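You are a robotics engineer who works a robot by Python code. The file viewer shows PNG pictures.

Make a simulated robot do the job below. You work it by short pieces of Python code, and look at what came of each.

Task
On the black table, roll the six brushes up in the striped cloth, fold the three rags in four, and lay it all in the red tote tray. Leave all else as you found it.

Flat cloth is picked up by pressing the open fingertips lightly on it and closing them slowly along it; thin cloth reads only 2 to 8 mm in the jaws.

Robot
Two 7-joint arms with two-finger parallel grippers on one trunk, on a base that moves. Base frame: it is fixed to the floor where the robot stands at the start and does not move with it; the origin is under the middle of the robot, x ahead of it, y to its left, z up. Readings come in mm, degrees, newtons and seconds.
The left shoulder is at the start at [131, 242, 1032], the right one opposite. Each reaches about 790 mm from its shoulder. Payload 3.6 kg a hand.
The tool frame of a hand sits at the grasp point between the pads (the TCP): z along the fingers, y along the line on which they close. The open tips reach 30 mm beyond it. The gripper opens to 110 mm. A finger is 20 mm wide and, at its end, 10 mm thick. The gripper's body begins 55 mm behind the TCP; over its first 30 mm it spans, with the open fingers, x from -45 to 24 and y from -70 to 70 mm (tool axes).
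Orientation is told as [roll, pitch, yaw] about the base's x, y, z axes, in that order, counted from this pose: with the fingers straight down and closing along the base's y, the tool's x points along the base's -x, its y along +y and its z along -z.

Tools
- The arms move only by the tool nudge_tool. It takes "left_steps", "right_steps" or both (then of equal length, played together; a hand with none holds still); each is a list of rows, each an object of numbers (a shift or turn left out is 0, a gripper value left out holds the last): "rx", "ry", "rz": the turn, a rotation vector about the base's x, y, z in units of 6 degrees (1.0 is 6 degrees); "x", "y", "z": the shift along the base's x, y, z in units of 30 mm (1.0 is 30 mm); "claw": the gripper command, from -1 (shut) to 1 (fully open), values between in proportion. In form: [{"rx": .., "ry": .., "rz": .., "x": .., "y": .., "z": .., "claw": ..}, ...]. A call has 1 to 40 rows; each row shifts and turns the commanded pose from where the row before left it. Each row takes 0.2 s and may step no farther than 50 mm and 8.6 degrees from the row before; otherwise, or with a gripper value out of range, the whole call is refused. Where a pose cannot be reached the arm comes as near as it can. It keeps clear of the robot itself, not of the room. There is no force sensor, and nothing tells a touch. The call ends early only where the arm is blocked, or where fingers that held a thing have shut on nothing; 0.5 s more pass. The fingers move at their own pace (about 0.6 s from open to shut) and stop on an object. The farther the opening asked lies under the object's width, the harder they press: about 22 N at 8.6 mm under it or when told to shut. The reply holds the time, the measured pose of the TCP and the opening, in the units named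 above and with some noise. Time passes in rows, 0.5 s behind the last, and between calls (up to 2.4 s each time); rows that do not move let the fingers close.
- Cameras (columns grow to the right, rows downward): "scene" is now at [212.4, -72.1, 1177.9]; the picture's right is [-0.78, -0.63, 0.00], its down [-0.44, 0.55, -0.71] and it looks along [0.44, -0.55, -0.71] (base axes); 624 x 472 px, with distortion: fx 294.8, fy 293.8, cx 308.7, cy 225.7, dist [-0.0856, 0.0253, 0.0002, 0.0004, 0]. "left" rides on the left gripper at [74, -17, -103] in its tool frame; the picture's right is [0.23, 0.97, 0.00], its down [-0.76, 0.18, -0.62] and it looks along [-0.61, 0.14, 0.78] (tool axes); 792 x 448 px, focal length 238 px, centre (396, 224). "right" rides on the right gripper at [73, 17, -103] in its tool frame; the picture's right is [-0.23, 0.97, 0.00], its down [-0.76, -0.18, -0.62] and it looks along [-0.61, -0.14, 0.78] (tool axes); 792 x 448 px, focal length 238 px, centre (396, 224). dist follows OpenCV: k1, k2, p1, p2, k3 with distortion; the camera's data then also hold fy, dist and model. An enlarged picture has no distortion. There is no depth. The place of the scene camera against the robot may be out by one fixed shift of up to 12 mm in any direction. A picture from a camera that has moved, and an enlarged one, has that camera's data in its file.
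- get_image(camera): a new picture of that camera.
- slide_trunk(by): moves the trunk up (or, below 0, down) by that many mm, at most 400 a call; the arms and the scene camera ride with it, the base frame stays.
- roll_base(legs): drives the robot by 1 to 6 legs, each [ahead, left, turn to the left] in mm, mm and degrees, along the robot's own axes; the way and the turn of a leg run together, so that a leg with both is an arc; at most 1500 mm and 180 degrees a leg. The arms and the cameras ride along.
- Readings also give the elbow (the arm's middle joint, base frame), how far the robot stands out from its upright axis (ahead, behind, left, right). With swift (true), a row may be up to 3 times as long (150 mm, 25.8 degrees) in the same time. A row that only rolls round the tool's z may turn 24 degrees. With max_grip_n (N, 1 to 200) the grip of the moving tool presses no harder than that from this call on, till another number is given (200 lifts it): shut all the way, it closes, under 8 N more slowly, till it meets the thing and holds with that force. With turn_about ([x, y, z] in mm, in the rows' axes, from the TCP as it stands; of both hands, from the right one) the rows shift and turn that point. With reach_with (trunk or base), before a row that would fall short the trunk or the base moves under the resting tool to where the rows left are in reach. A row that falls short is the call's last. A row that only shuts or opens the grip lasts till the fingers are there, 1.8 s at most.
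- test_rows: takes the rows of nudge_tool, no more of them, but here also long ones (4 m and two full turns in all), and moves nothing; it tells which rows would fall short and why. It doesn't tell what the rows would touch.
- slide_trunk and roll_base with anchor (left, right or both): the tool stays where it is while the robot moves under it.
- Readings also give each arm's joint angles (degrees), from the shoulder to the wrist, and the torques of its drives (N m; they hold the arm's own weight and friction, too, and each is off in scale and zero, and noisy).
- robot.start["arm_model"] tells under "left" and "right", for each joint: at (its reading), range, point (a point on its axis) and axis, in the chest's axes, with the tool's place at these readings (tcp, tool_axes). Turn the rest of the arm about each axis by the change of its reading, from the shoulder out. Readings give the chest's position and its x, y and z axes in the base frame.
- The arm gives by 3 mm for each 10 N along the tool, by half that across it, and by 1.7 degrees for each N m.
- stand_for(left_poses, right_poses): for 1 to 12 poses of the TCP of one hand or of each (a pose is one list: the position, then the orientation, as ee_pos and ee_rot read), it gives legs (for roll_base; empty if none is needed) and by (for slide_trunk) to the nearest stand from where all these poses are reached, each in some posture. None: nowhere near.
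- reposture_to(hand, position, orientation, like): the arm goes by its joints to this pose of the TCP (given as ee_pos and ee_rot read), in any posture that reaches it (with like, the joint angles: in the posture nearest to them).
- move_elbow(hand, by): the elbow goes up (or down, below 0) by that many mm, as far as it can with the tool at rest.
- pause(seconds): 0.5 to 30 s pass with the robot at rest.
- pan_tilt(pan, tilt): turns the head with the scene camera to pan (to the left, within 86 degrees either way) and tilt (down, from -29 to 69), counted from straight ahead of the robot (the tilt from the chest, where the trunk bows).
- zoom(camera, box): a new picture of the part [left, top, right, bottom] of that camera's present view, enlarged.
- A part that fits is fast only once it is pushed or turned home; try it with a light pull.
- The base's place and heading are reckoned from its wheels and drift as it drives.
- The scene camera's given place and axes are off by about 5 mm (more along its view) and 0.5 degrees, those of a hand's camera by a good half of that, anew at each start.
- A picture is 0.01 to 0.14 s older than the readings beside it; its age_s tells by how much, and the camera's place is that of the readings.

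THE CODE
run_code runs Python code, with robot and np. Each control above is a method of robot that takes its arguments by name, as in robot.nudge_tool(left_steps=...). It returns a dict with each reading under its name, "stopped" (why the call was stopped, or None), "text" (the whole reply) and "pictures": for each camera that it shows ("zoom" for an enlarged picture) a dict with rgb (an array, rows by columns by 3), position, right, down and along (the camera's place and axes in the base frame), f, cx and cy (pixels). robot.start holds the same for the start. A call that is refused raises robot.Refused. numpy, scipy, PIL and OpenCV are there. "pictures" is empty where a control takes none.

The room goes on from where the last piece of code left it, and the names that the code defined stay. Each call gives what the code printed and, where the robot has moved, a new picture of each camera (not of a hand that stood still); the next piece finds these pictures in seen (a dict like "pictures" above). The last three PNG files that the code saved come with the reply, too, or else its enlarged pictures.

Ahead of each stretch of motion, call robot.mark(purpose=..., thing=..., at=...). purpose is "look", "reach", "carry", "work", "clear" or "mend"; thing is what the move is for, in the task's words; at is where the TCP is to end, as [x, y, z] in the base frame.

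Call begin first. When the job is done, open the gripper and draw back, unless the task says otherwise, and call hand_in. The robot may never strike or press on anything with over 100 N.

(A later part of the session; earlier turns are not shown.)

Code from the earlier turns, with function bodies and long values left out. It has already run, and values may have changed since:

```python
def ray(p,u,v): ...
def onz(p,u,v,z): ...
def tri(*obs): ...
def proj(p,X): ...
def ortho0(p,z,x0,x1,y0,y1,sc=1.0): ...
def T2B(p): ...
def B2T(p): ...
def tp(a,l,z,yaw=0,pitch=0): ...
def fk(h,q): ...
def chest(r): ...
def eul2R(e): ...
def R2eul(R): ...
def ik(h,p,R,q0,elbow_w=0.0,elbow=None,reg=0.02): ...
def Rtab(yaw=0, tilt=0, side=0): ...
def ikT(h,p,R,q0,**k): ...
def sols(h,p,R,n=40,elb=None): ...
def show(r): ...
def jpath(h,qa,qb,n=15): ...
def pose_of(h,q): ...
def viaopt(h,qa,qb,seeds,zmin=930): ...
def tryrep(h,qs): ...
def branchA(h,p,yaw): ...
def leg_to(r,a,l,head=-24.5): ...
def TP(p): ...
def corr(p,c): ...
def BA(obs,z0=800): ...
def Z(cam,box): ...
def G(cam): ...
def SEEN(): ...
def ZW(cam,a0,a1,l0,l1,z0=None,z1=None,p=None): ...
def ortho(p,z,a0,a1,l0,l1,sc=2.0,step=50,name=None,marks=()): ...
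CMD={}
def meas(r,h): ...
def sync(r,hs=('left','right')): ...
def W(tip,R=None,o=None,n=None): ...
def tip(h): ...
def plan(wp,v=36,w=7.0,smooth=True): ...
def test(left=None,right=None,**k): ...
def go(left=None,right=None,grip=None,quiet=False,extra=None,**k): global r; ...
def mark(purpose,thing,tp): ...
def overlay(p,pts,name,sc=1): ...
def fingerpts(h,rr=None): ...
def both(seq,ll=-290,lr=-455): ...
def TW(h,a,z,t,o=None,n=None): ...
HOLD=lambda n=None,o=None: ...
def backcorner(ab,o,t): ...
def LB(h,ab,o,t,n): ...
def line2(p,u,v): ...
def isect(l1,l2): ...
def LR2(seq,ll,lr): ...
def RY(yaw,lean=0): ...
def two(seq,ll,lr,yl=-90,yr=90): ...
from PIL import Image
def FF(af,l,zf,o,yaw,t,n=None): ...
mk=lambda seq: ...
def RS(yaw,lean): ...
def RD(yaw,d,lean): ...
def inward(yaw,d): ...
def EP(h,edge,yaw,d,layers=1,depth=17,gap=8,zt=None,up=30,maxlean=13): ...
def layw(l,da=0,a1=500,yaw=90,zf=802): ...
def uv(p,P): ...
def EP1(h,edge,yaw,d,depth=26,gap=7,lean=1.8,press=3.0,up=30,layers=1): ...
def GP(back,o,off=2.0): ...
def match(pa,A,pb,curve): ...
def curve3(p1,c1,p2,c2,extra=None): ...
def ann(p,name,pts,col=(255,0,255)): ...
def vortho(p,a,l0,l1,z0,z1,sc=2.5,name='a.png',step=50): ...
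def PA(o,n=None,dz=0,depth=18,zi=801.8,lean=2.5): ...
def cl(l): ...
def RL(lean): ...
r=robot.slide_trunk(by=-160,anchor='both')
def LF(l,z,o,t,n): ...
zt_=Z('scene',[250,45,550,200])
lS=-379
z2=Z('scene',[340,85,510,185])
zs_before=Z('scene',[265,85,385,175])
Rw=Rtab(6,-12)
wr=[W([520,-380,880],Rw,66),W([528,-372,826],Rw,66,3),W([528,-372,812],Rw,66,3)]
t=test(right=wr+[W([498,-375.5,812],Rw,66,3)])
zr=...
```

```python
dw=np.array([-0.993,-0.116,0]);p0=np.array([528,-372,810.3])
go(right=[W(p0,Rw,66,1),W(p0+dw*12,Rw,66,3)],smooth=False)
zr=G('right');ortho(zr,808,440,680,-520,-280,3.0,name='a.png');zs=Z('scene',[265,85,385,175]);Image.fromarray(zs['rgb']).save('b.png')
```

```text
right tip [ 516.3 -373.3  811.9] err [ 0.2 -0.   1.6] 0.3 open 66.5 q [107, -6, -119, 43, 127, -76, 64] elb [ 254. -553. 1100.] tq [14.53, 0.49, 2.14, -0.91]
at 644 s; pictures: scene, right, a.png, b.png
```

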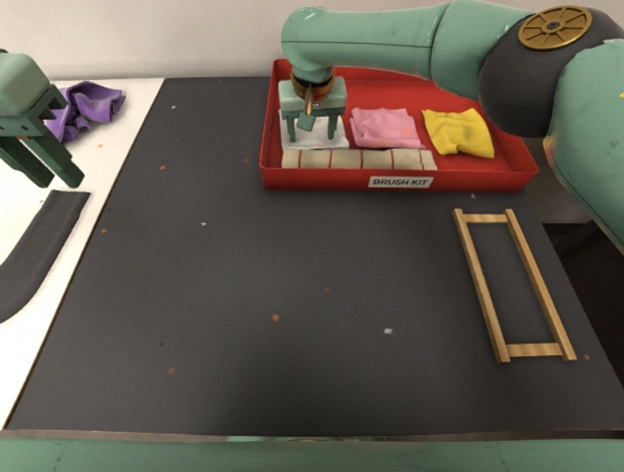

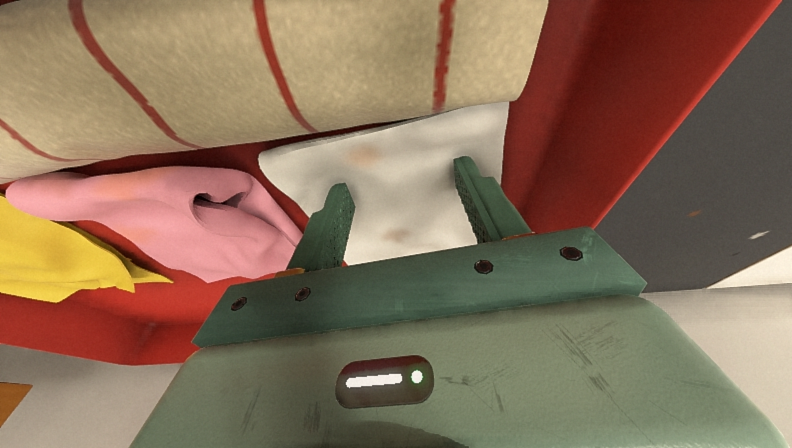

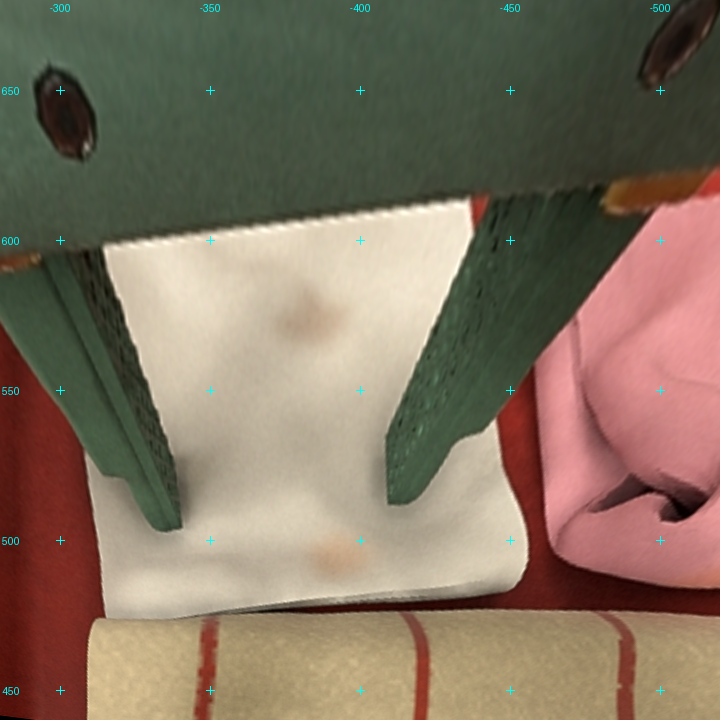

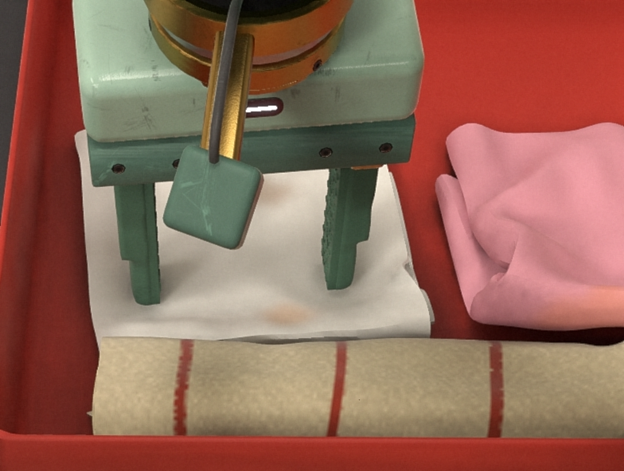

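```python
z1=Z('scene',[315,95,375,160]);ortho(z1,803,460,660,-480,-390,4,step=25,name='a.png');ortho(zs_before,803,460,660,-480,-390,4,step=25,name='b.png')
im=Image.new('RGB',(720,800));im.paste(Image.open('b.png'),(0,0));im.paste(Image.open('a.png'),(360,0));im.save('c.png')
import os;os.remove('a.png');os.remove('b.png')
```

```text
at 644 s; pictures: c.png
```

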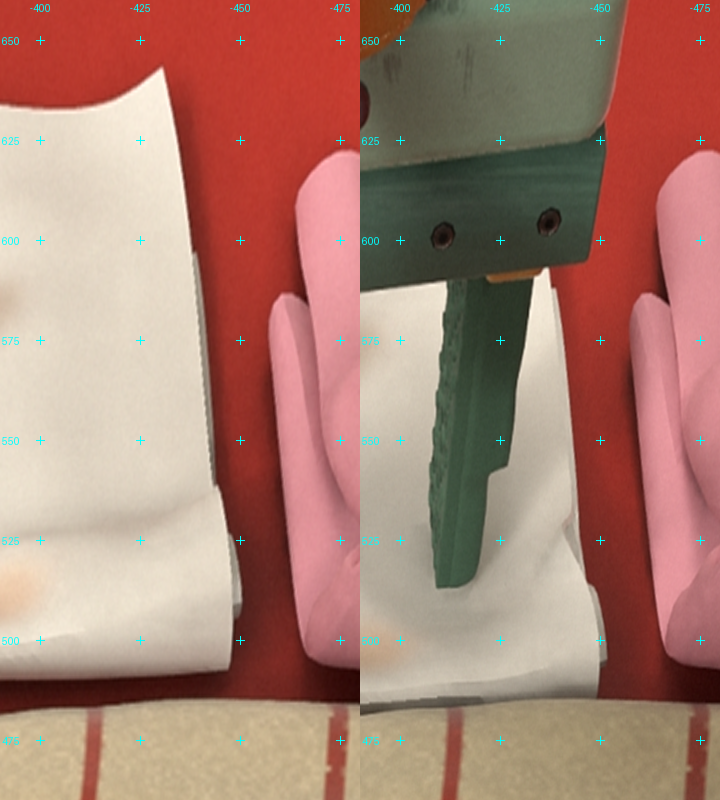

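```python
wr=[W([549,-376,811.3],Rtab(3,-17),66,5),W([548,-376,830],Rtab(3,-17),66,2),W([525,-378,880],Rtab(45,-14),50),W([520,-378,875],Rtab(92,-10),40)]
t=test(right=wr)
if 'every row' in t:
    mark('mend','white rag',wr[0]['tip'])
    go(right=wr[:2],smooth=False)
    mark('mend','white rag',wr[-1]['tip'])
    go(right=wr[2:])
    zr=G('right');ortho(zr,806,440,700,-520,-280,3.0,name='a.png');zs=Z('scene',[265,75,385,165]);Image.fromarray(zs['rgb']).save('b.png')
```

```text
21 rows: every row is in reach
right tip [ 547.3 -377.2  829.3] err [-0.5 -1.2 -0.7] 0.4 open 66.5 q [107, -9, -118, 36, 124, -75, 63] elb [ 253. -542. 1097.] tq [18.48, 0.56, 2.86, -2.12]
right tip [ 518.9 -378.2  874.6] err [-1.1 -0.1 -0.4] 0.3 open 41.4 q [108, -5, -104, 41, 124, -92, -19] elb [ 255. -560. 1113.] tq [17.77, 0.38, 3.38, -1.37]
at 649 s; pictures: scene, right, a.png, b.png
```

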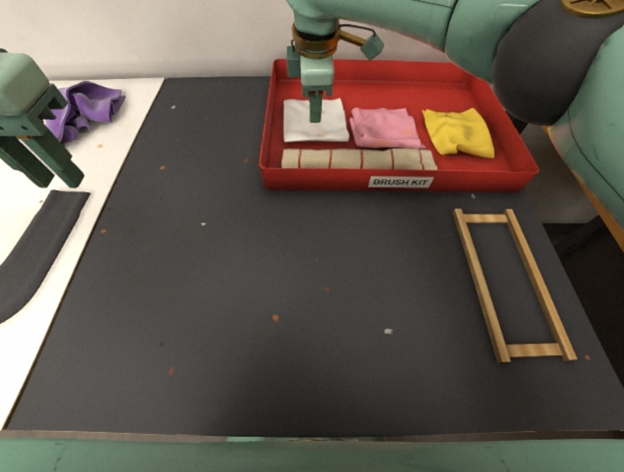

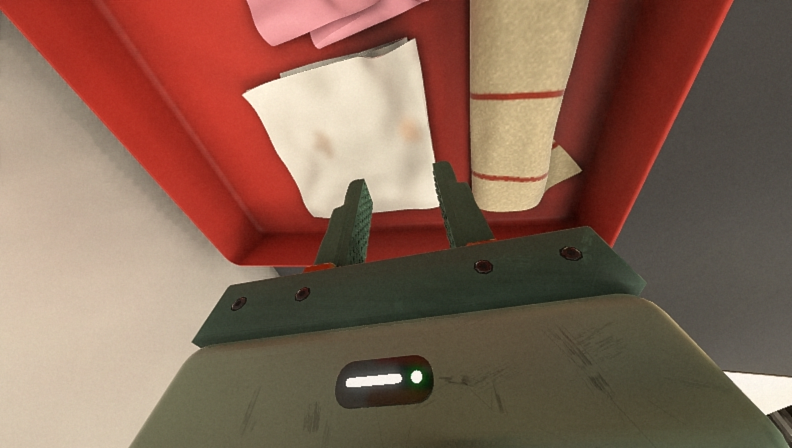

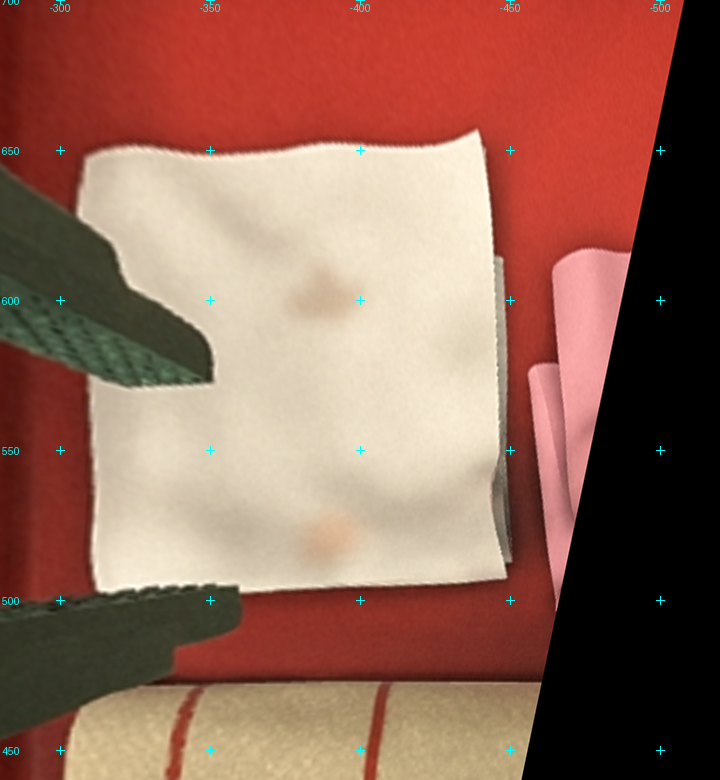

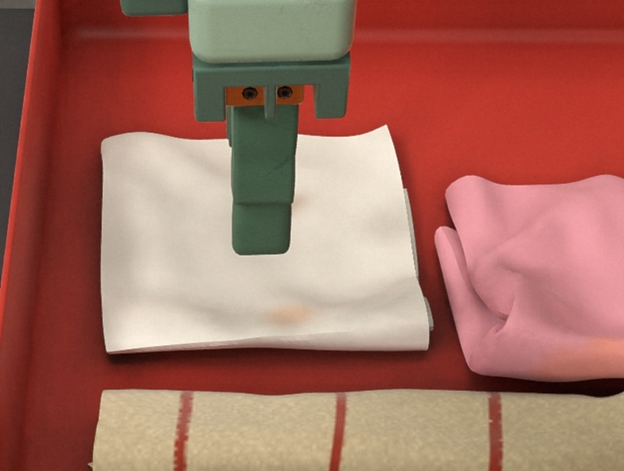

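```python
app,clo=EP('right',np.array([505,-379.]),92,[1,0],layers=4,depth=30,gap=8,zt=801,maxlean=15)
lS=-379
car=[W([555,lS,880],Rtab(92,-18),0),W([585,lS,985],Rtab(80,-28),0),W([595,lS,995],Rtab(0,-33),0),W([610,lS,985],Rtab(-80,-40),0),W([633,lS,950],Rtab(-90,-44),0,3)]
dn=[W([a,lS,z],Rtab(-90,t),0,n) for a,z,t,n in [(632,938,-44,1),(628,922,-44,2),(604,910,-43,2),(574,899,-38,2),(548,884,-32,2),(521,861,-25,3),(510,836,-20,2),(513,819,-17,2)]]
t=test(right=app+clo);t2=test(right=app+[clo[-1]]+car+dn)
```

```text
18 rows: every row is in reach
56 rows: every row is in reach
at 649 s; pictures: scene
```

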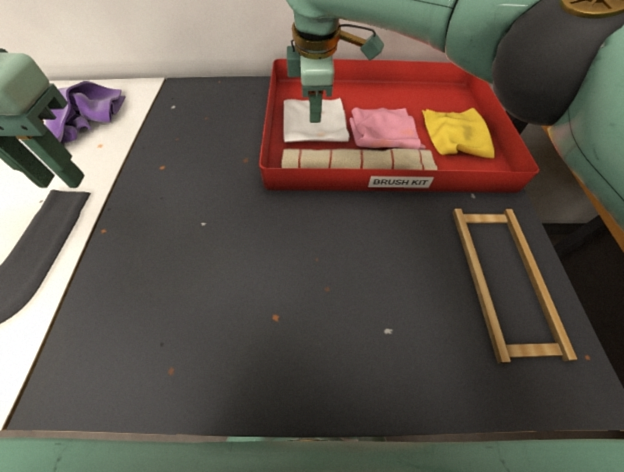

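```python
mark('mend','white rag',clo[-1]['tip'])
go(right=app);z1=Z('right',[230,40,570,232])
if r['right_opening']>30:
    go(right=clo,smooth=False)
z2=Z('right',[230,40,570,232])
```

```text
right tip [ 515.5 -379.5  811. ] err [-0.9 -1.   5.6] 0.2 open 38.0 q [103, -5, -108, 42, 120, -83, -21] elb [ 256. -561. 1082.] tq [10.29, -0.5, 1.62, -0.4]
right tip [ 534.6 -378.3  811.7] err [-0.5 -0.3  0. ] 0.2 open 3.8 q [103, -5, -108, 41, 115, -79, -22] elb [ 256. -559. 1080.] tq [17.03, 0.02, 3.49, -1.39]
at 653 s; pictures: scene, right, 1099_zoom.png, 1101_zoom.png
```

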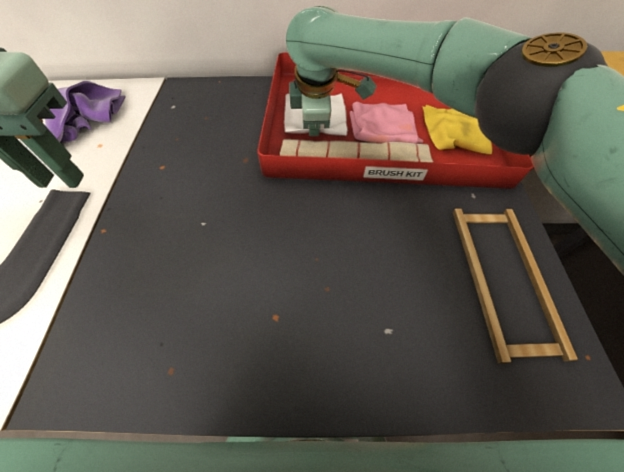

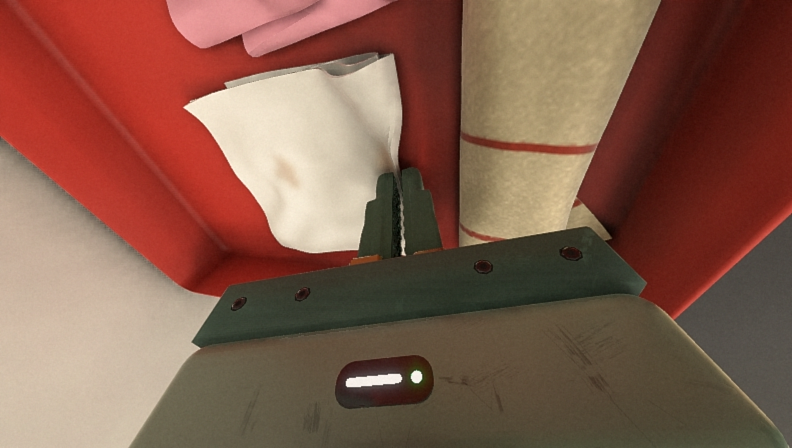

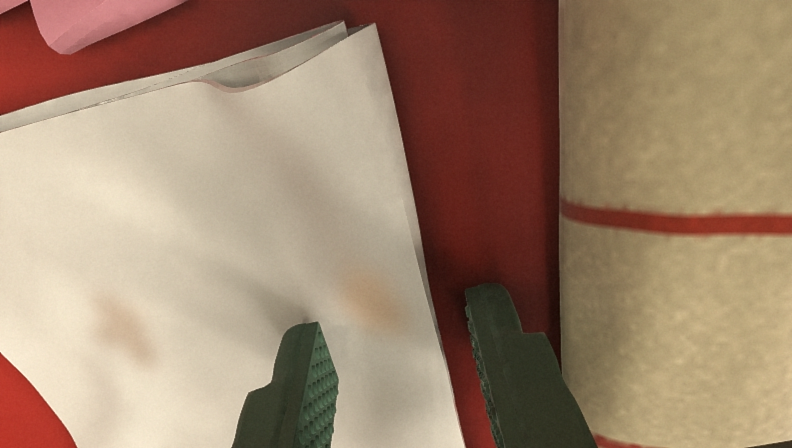

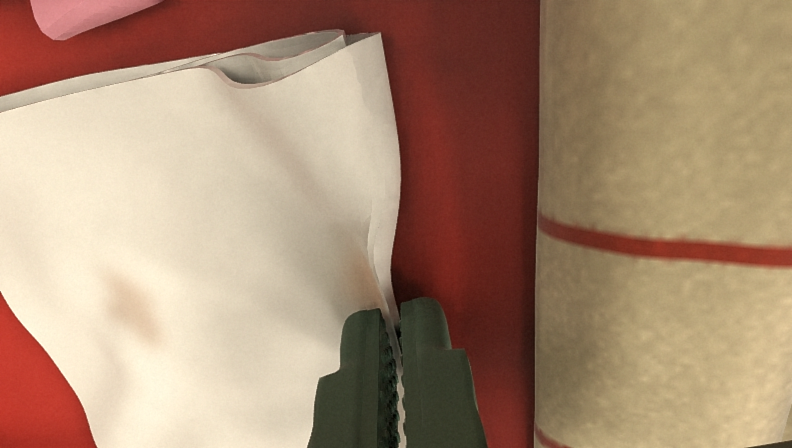

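```python
zt2=Z('scene',[250,45,550,200]);ortho(zt2,851,350,800,-810,-250,1.8,name='a.png');ortho(zt_,851,350,800,-810,-250,1.8,name='b.png')
```

```text
at 653 s; pictures: a.png, b.png
```

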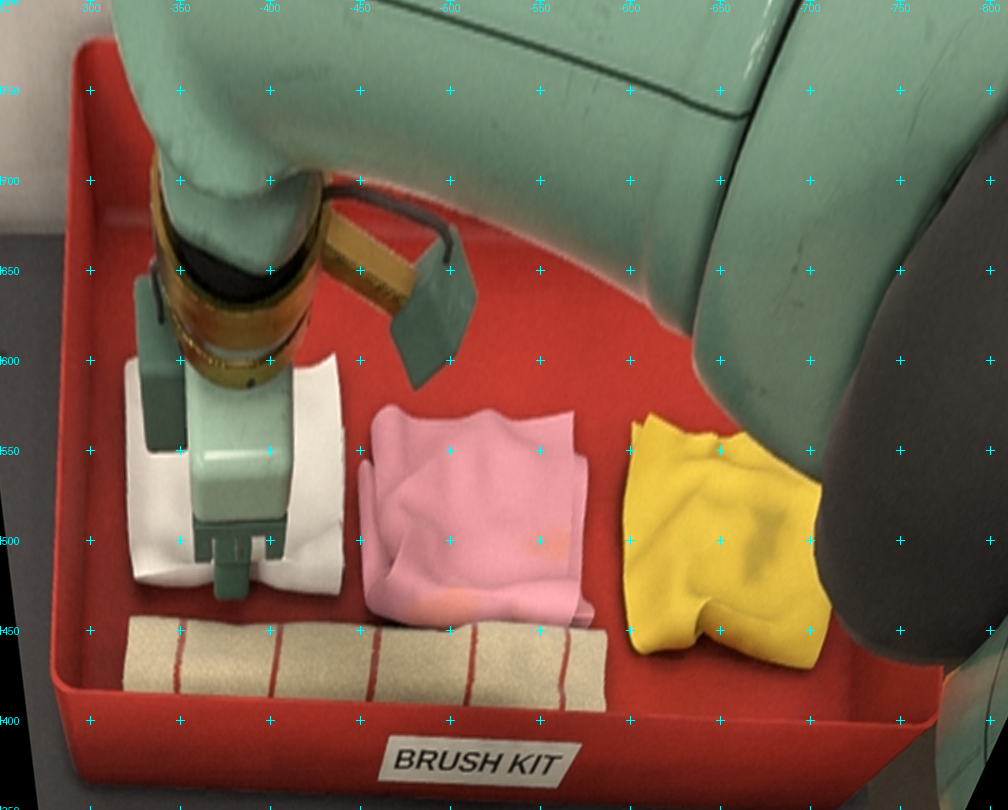

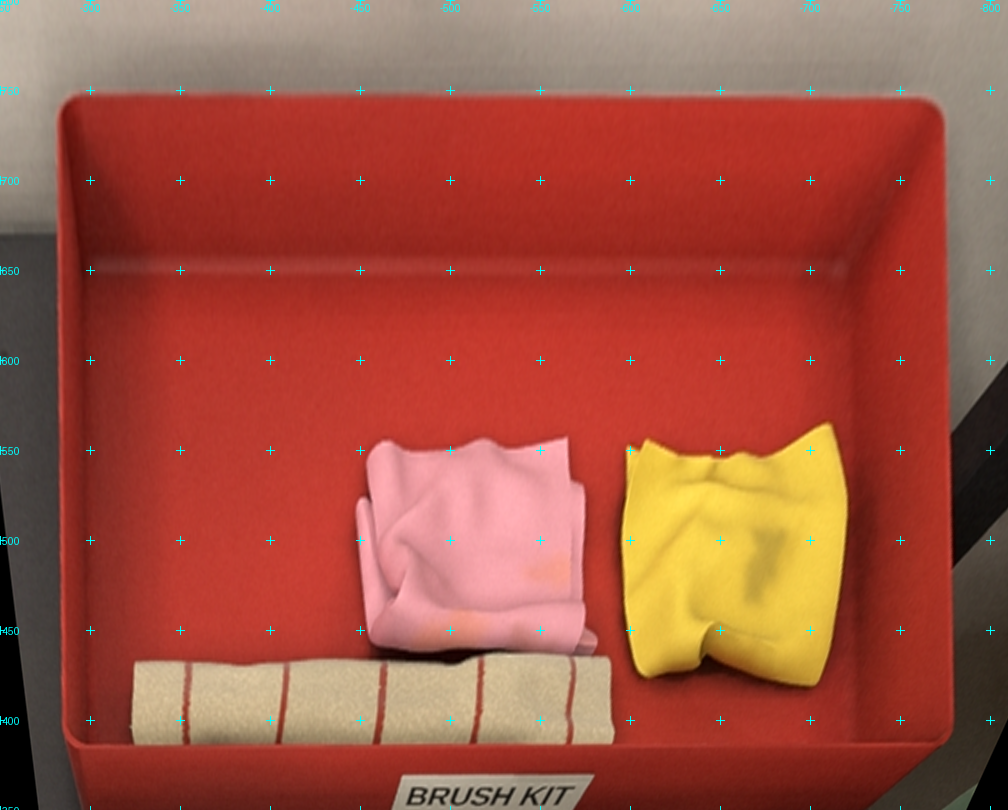

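```python
lS=-379;da=25
car=[W([565,lS,880],Rtab(92,-18),0),W([600,lS,985],Rtab(80,-28),0),W([612,lS,995],Rtab(0,-33),0),W([632,lS,985],Rtab(-80,-40),0),W([633+da,lS,952],Rtab(-92,-44),0,3)]
dn=[W([a+da,lS,z+2],Rtab(-92,t),0,n) for a,z,t,n in [(632,938,-44,1),(628,922,-44,2),(604,910,-43,2),(574,899,-38,2),(548,884,-32,2),(521,861,-25,3),(510,836,-21,2),(513,819,-18,2)]]
t=test(right=car+dn)
if 'every row' in t:
    mark('mend','white rag',dn[-1]['tip'])
    go(right=car)
    zs=Z('scene',[250,20,410,140]);zr=Z('right',[170,10,550,225])
```

```text
50 rows: every row is in reach
right tip [ 656.2 -379.5  950.5] err [-1.8 -0.7 -1.5] 0.3 open 3.4 q [108, -20, -122, 8, 116, -59, 142] elb [ 234. -487. 1098.] tq [18.09, 0.39, 0.36, -3.39]
at 661 s; pictures: scene, right, 1106_zoom.png, 1107_zoom.png
```

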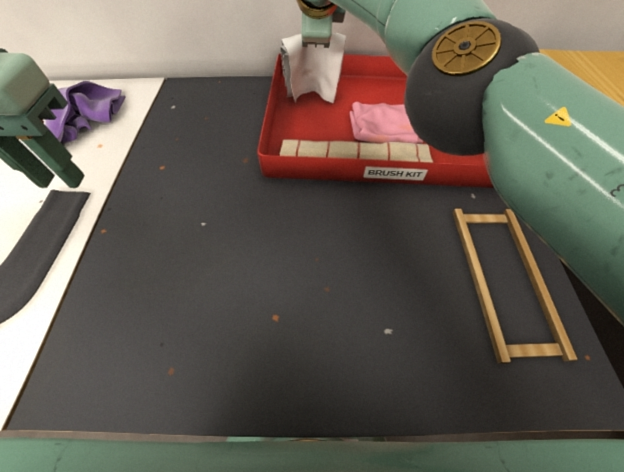

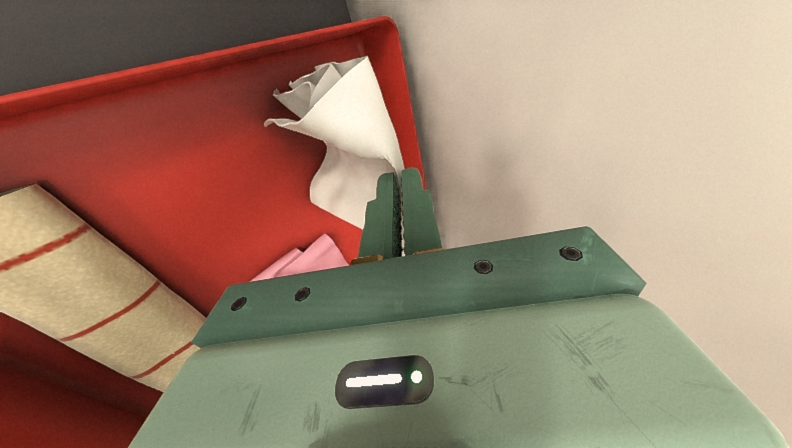

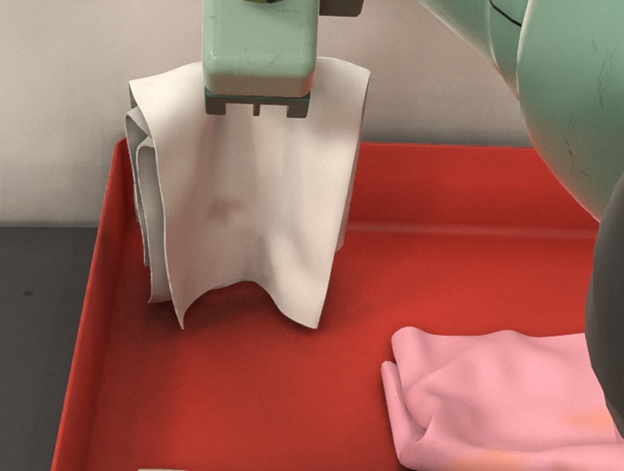

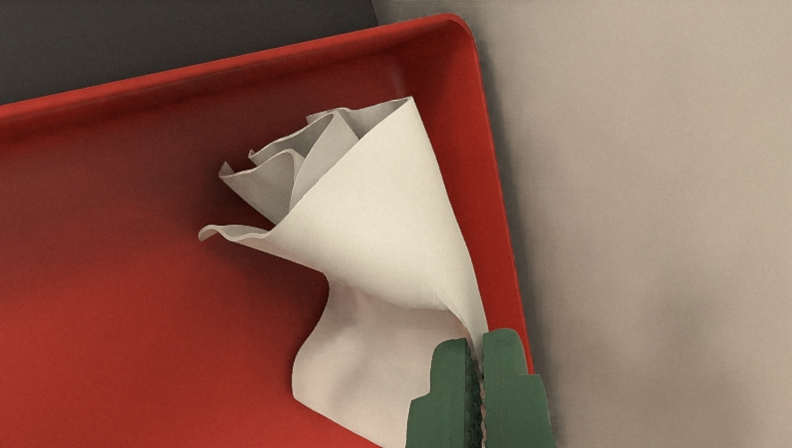

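```python
print('nearL',tri((zs,183,330),(zr,201,240)),'nearR',tri((zs,317,328),(zr,295,400)),'mid',tri((zs,248,281),(zr,327,276)))
print('innerL',tri((zs,150,303),(zr,226,162)),tri((zs,150,303),(zr,219,175)),'foldL',tri((zs,129,81),(zr,411,97)),'fold2',tri((zs,125,115),(zr,330,114)),'f3',tri((zs,140,147),(zr,295,152)),'far',tri((zs,146,265),(zr,308,119)),tri((zs,146,265),(zr,250,152)))
zl=Z('left',[60,230,230,345])
```

```text
nearL (array([ 638.2, -337.8,  803.8]), [0.4, 0.4]) nearR (array([ 637.4, -422.1,  807.1]), [1.1, 1.1]) mid (array([ 685.3, -376.7,  806.4]), [1.5, 1.5])
innerL (array([ 664.4, -315.2,  804.7]), [0.2, 0.2]) (array([ 657. , -317.1,  809.8]), [1.1, 1.1]) foldL (array([ 673.4, -311.7,  930.9]), [0.4, 0.4]) fold2 (array([ 652.9, -309.8,  923.2]), [0.0, 0.0]) f3 (array([ 646.3, -316.3,  909.7]), [1.1, 1.1]) far (array([ 711.1, -310.3,  801.5]), [0.0, 0.0]) (array([ 666.6, -314.1,  829. ]), [0.2, 0.2])
at 662 s; pictures: 1109_zoom.png
```

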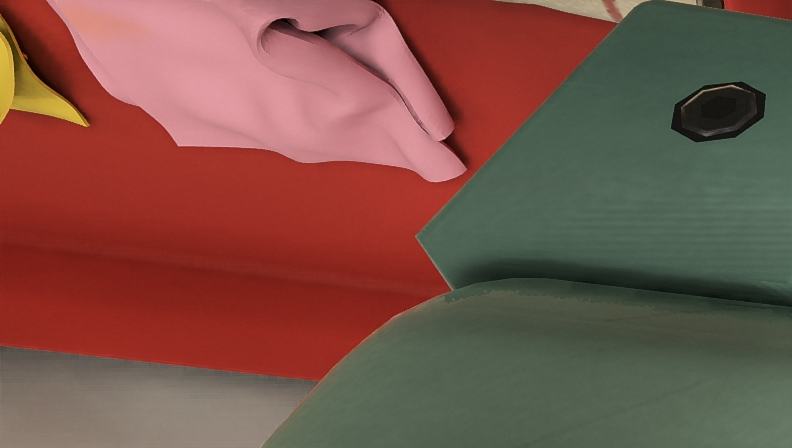

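```python
dn=[W([a,lS,z],Rtab(-92,t),0,n) for a,z,t,n in [(645,964,-44,2),(612,954,-43,3),(590,930,-39,2),(570,900,-33,2),(547,866,-26,3),(536,840,-21,2),(539,821,-18,2)]]
t=test(right=dn)
if 'every row' in t:
    go(right=dn[:3])
    zs=Z('scene',[250,30,410,150]);zr=Z('right',[200,10,580,225])
```

```text
16 rows: every row is in reach
right tip [ 588.9 -379.8  930. ] err [-1.2 -0.9 -0. ] 0.2 open 3.4 q [126, -7, -136, 58, 113, -52, 173] elb [ 240. -558. 1192.] tq [16.92, 2.19, 2.96, -4.39]
at 664 s; pictures: scene, right, 1112_zoom.png, 1113_zoom.png
```

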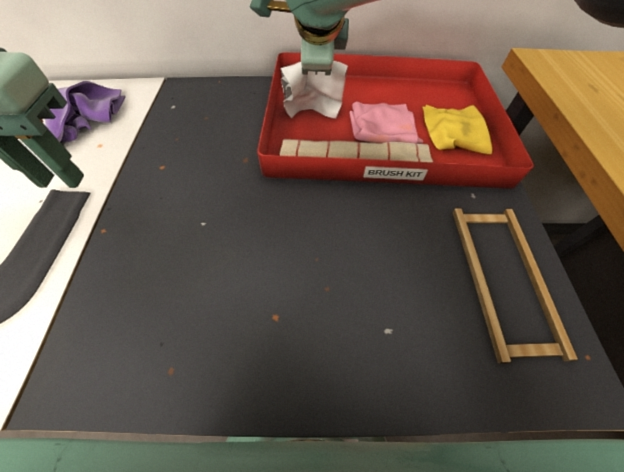

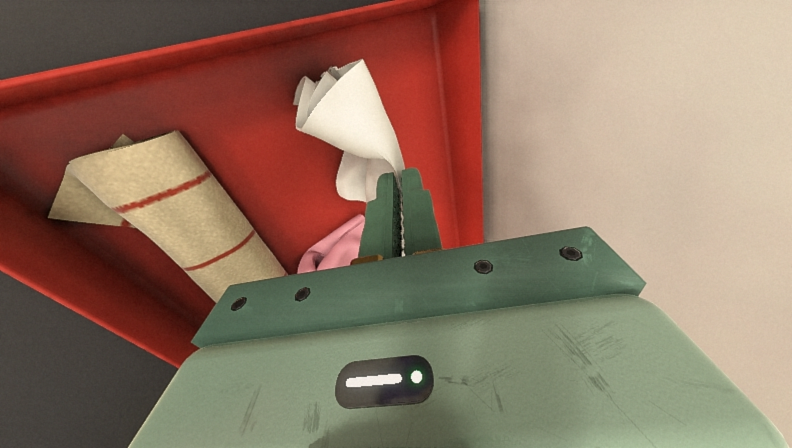

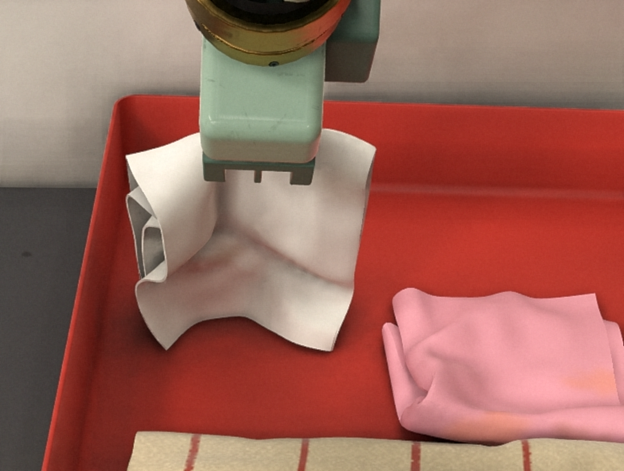

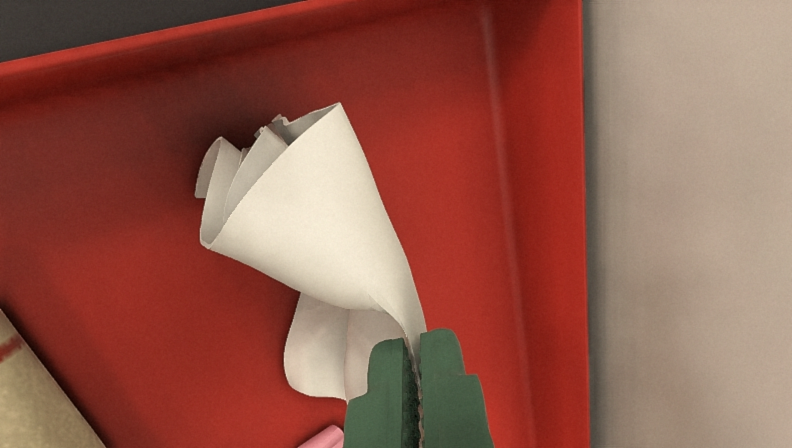

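```python
wr=[W([600,lS,975],Rtab(-88,-42),0,2),W([640,lS,992],Rtab(-88,-48),0,3)]
t=test(right=wr)
if 'every row' in t:
    mark('mend','white rag',wr[-1]['tip'])
    go(right=wr)
    zs=Z('scene',[250,0,410,120]);zr=Z('right',[200,10,580,225])
```

```text
5 rows: every row is in reach
right tip [ 639.1 -380.1  990.4] err [-0.8 -1.1 -1.5] 0.3 open 3.4 q [122, -7, -126, 43, 105, -56, 163] elb [ 243. -551. 1173.] tq [18.83, 1.34, 2.6, -4.0]
at 666 s; pictures: scene, right, 1117_zoom.png, 1118_zoom.png
```

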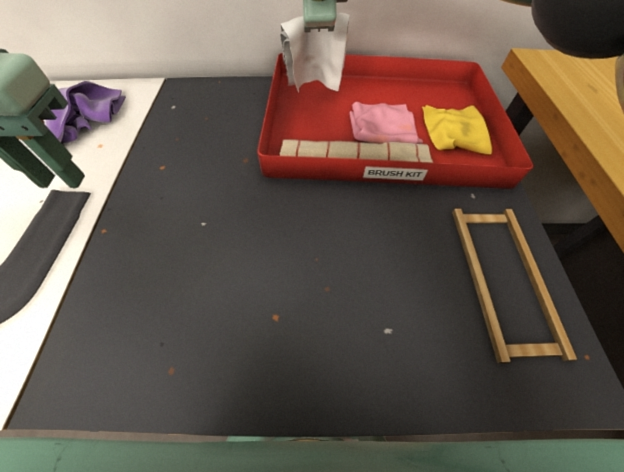

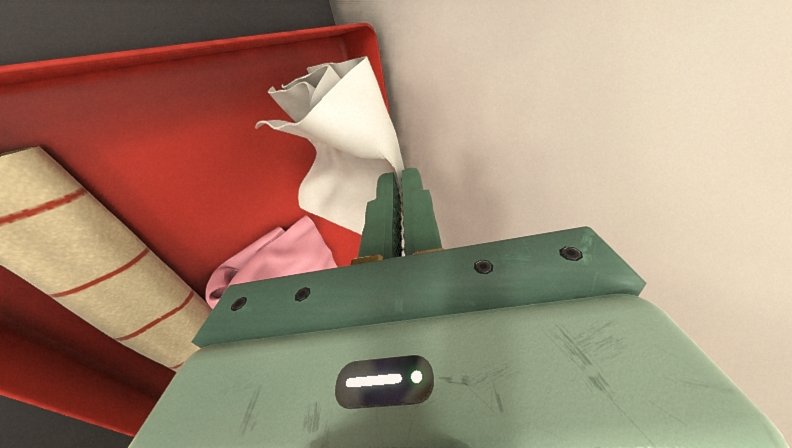

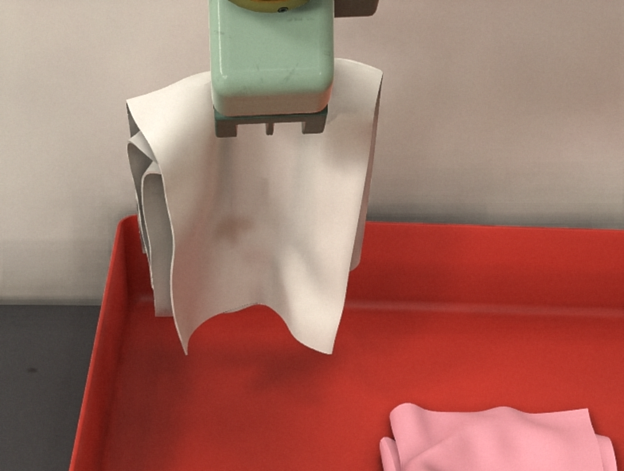

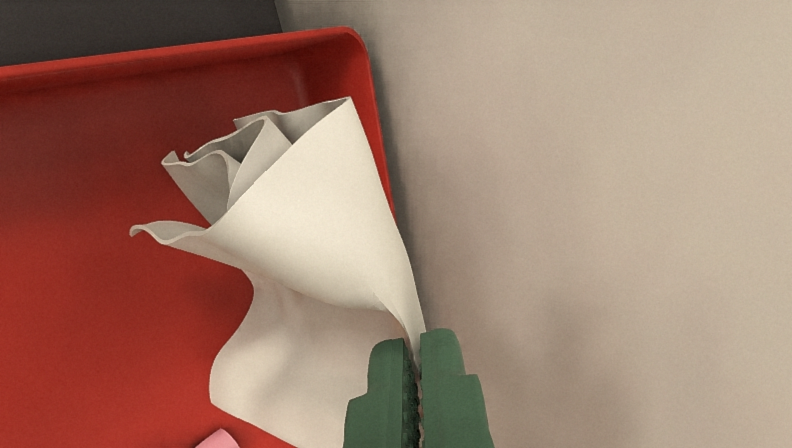

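```python
print('nearL',tri((zs,186,354),(zr,132,236)),'nearR',tri((zs,331,353),(zr,212,403)),'mid',tri((zs,258,305),(zr,250,280)))
print('innerL',tri((zs,156,316),(zr,175,151)),tri((zs,156,316),(zr,161,163)),tri((zs,156,316),(zr,186,153)))
print('foldL',tri((zs,127,99),(zr,349,97)),'fold2',tri((zs,127,145),(zr,264,118)),'f3',tri((zs,145,175),(zr,222,152)),'far',tri((zs,144,252),(zr,234,121)))
z1=Z('scene',[270,10,330,100]);z2=Z('right',[240,40,420,200])
```

```text
nearL (array([ 625. , -342. ,  848.5]), [1.9, 1.9]) nearR (array([ 621.4, -426.1,  851.5]), [0.2, 0.2]) mid (array([ 667.9, -381.4,  852.2]), [1.8, 1.8])
innerL (array([ 657.2, -320.4,  851.9]), [0.7, 0.7]) (array([ 646.4, -321.9,  858.4]), [0.0, 0.0]) (array([ 662.7, -321.1,  848.9]), [0.5, 0.5])
foldL (array([ 655.5, -312.9,  968.3]), [0.1, 0.1]) fold2 (array([ 636.2, -312.9,  955.3]), [0.3, 0.3]) f3 (array([ 627.3, -320. ,  944.8]), [2.2, 2.2]) far (array([ 670.5, -314.7,  883. ]), [0.5, 0.5])
at 669 s; pictures: 1120_zoom.png, 1121_zoom.png
```

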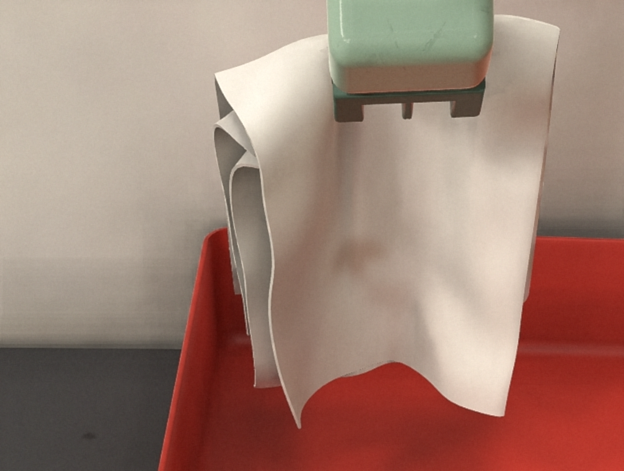

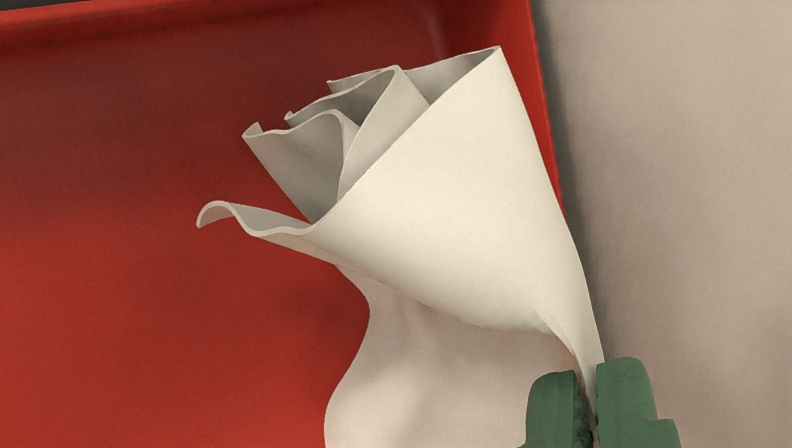

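```python
car=[W([545,lS,1005],Rtab(0,-25),0),W([445,lS,1008],Rtab(88,-5),0)]
fw=[W([a,lS,z],Rtab(88,t),0,n) for a,z,t,n in [(480,984,-6,2),(522,962,-12,2),(570,925,-24,3),(615,880,-35,3),(642,845,-39,3),(650,822,-40,2)]]
t=test(right=car+fw)
if 'every row' in t:
    mark('mend','white rag',fw[-1]['tip'])
    go(right=car)
    zs=Z('scene',[230,20,430,190]);zr=Z('right',[230,30,570,222])
```

```text
41 rows: right hand would fall short: row 20, 21 (row 20: the arm is stretched; short by 24.0 mm and 2.0 degrees; the last pose is in reach with the trunk moved by -150.0 mm; with reach_with the robot looks for a place from which the rows are in reach)
at 669 s; pictures: scene
```

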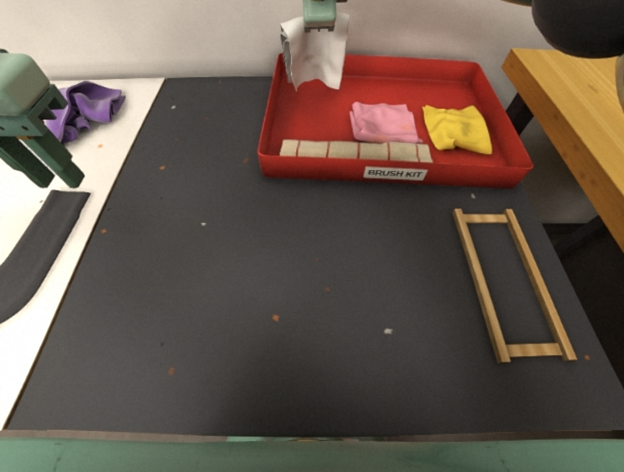

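```python
for a,z,tl in [(645,828,-46),(640,828,-45),(635,826,-44)]:
    fw=[W([a_,lS,z_],Rtab(88,t),0,n) for a_,z_,t,n in [(480,984,-6,2),(522,962,-14,2),(570,925,-27,3),(615,882,-39,3),(a-5,848,tl,2),(a,z,tl,2)]]
    t=test(right=car+fw)
print(r['text'])
```

```text
40 rows: every row is in reach
40 rows: every row is in reach
40 rows: every row is in reach
clock: 666.0
left_ee_pos: [644.6, -163.9, 1004.2]
left_ee_rot: [0.1, 0.2, -24.7]
left_opening: 26.6
left_joint angles: [116.1, 66.5, -83.2, 126.7, 150.2, -127.0, 106.9]
left_joint torques: [9.48, -2.03, 6.13, -1.39, 0.03, 0.03, -0.05]
left_elbow: [599.0, 113.8, 1130.0]
right_ee_pos: [857.7, -579.7, 1010.6]
right_ee_rot: [47.7, -1.6, -113.0]
right_opening: 3.4
right_joint angles: [121.7, -7.3, -126.2, 43.2, 104.6, -55.5, 162.8]
right_joint torques: [18.83, 1.34, 2.6, -4.0, -0.77, 0.18, 0.04]
right_elbow: [447.0, -580.0, 1172.9]
right joints allow a turn about the tool's z of: [10.0, -330.0]
trunk travel left (down, up): [-212.0, 552.0]
robot x, y, heading: [153.1, -249.0, -24.6]
stands out: [810.0, 290.0, 580.0, 300.0]
chest position: [234.5, -286.8, 1098.9]
chest axes: [[0.8839, -0.4027, -0.2379], [0.4145, 0.91, -0.0002], [0.2166, -0.0984, 0.9713]]
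head pan, tilt: [0.0, 57.9]
at 669 s; pictures: scene
```

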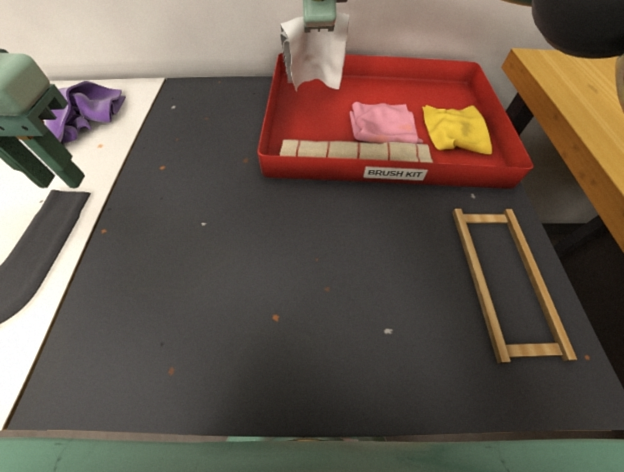

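```python
a,z,tl=645,828,-46
fw=[W([a_,lS,z_],Rtab(88,t),0,n) for a_,z_,t,n in [(480,984,-6,2),(522,962,-14,2),(570,925,-27,3),(615,882,-39,3),(a-5,848,tl,2),(a,z,tl,2)]]
mark('mend','white rag',fw[-1]['tip'])
go(right=car)
zs=Z('scene',[230,20,430,190]);zr=Z('right',[230,30,570,222])
```

```text
right tip [ 444.4 -379.6 1006.4] err [-0.5 -0.5 -1.6] 0.3 open 3.0 q [120, 3, -92, 60, 140, -116, 8] elb [ 248. -604. 1182.] tq [16.73, 0.72, 4.41, -1.34]
at 675 s; pictures: scene, right, 1129_zoom.png, 1130_zoom.png
```

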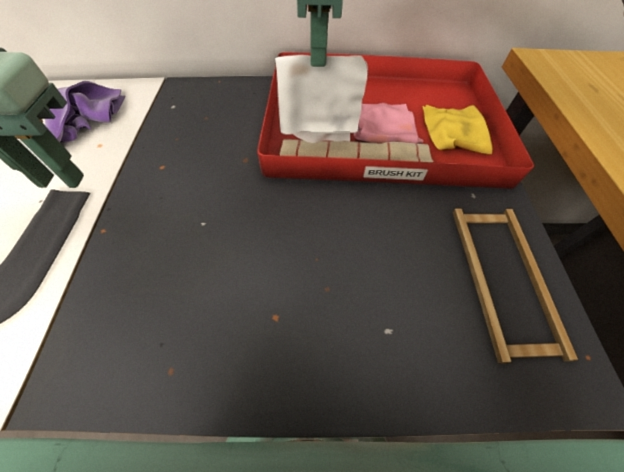

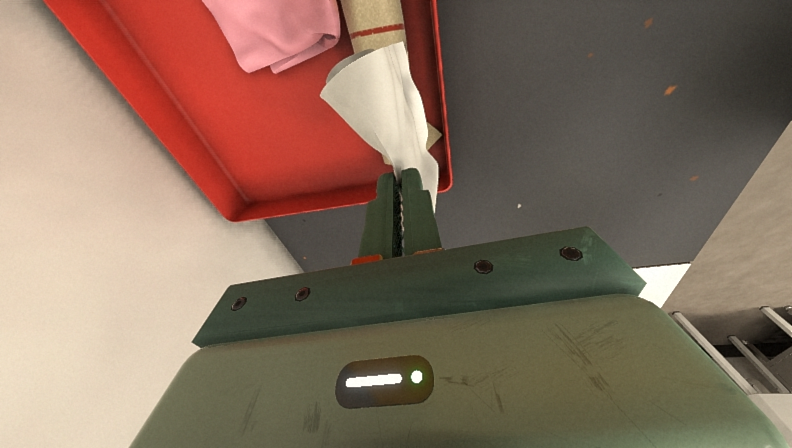

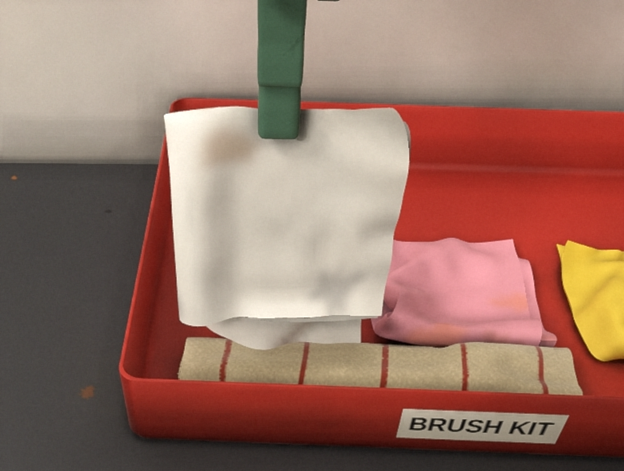

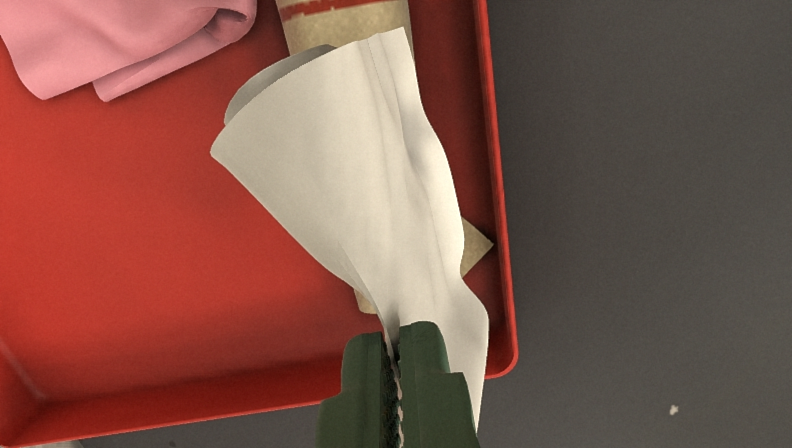

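```python
fw=[W([a_,lS,z_],Rtab(88,t),0,n) for a_,z_,t,n in [(385,998,0,2),(378,970,0,2),(435,964,-2,3),(485,960,-8,2),(528,946,-15,2),(570,920,-27,3),(615,882,-39,3),(640,848,-46,2),(645,828,-46,2)]]
t=test(right=fw)
if 'every row' in t:
    go(right=fw[:6])
    zs=Z('scene',[250,40,410,170]);zr=Z('right',[270,30,610,222])
```

```text
21 rows: every row is in reach
right tip [ 569.7 -380.5  919.4] err [-0.3 -1.3 -0.6] 0.3 open 3.0 q [108, -1, -95, 48, 100, -86, -11] elb [ 258. -578. 1116.] tq [17.62, 0.68, 4.19, -0.61]
at 680 s; pictures: scene, right, 1134_zoom.png, 1135_zoom.png
```

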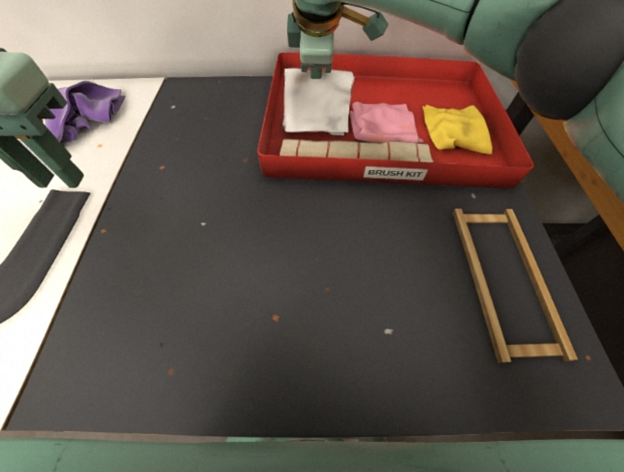

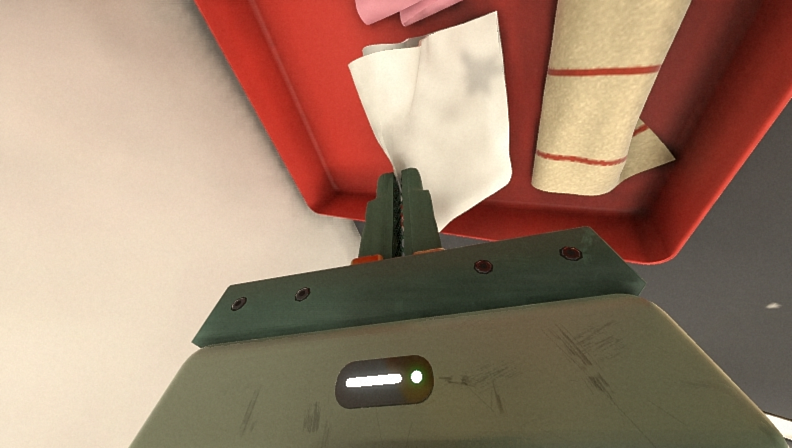

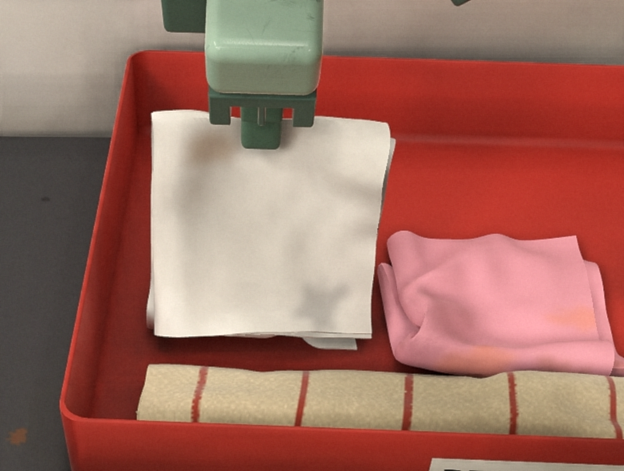

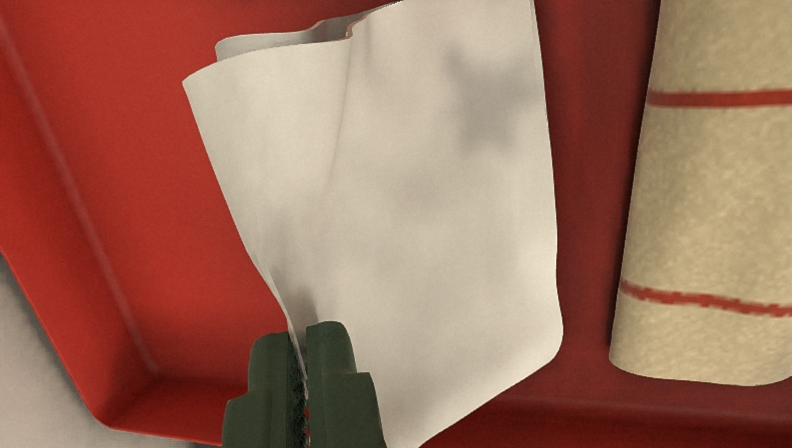

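```python
z0=Z('scene',[275,105,365,150]);z1=Z('right',[330,0,560,130])
go(right=fw[6:])
zs=Z('scene',[250,40,410,170]);zr=Z('right',[270,0,670,226])
Image.fromarray(z0['rgb']).save('a.png');Image.fromarray(zs['rgb']).save('b.png');Image.fromarray(zr['rgb']).save('c.png')
```

```text
right tip [ 644.4 -380.9  827.4] err [-0.6 -1.8 -0.6] 0.2 open 3.0 q [96, -10, -105, 27, 73, -52, -16] elb [ 245. -529. 1043.] tq [18.21, -0.63, 2.36, -0.69]
at 682 s; pictures: scene, right, a.png, b.png, c.png
```

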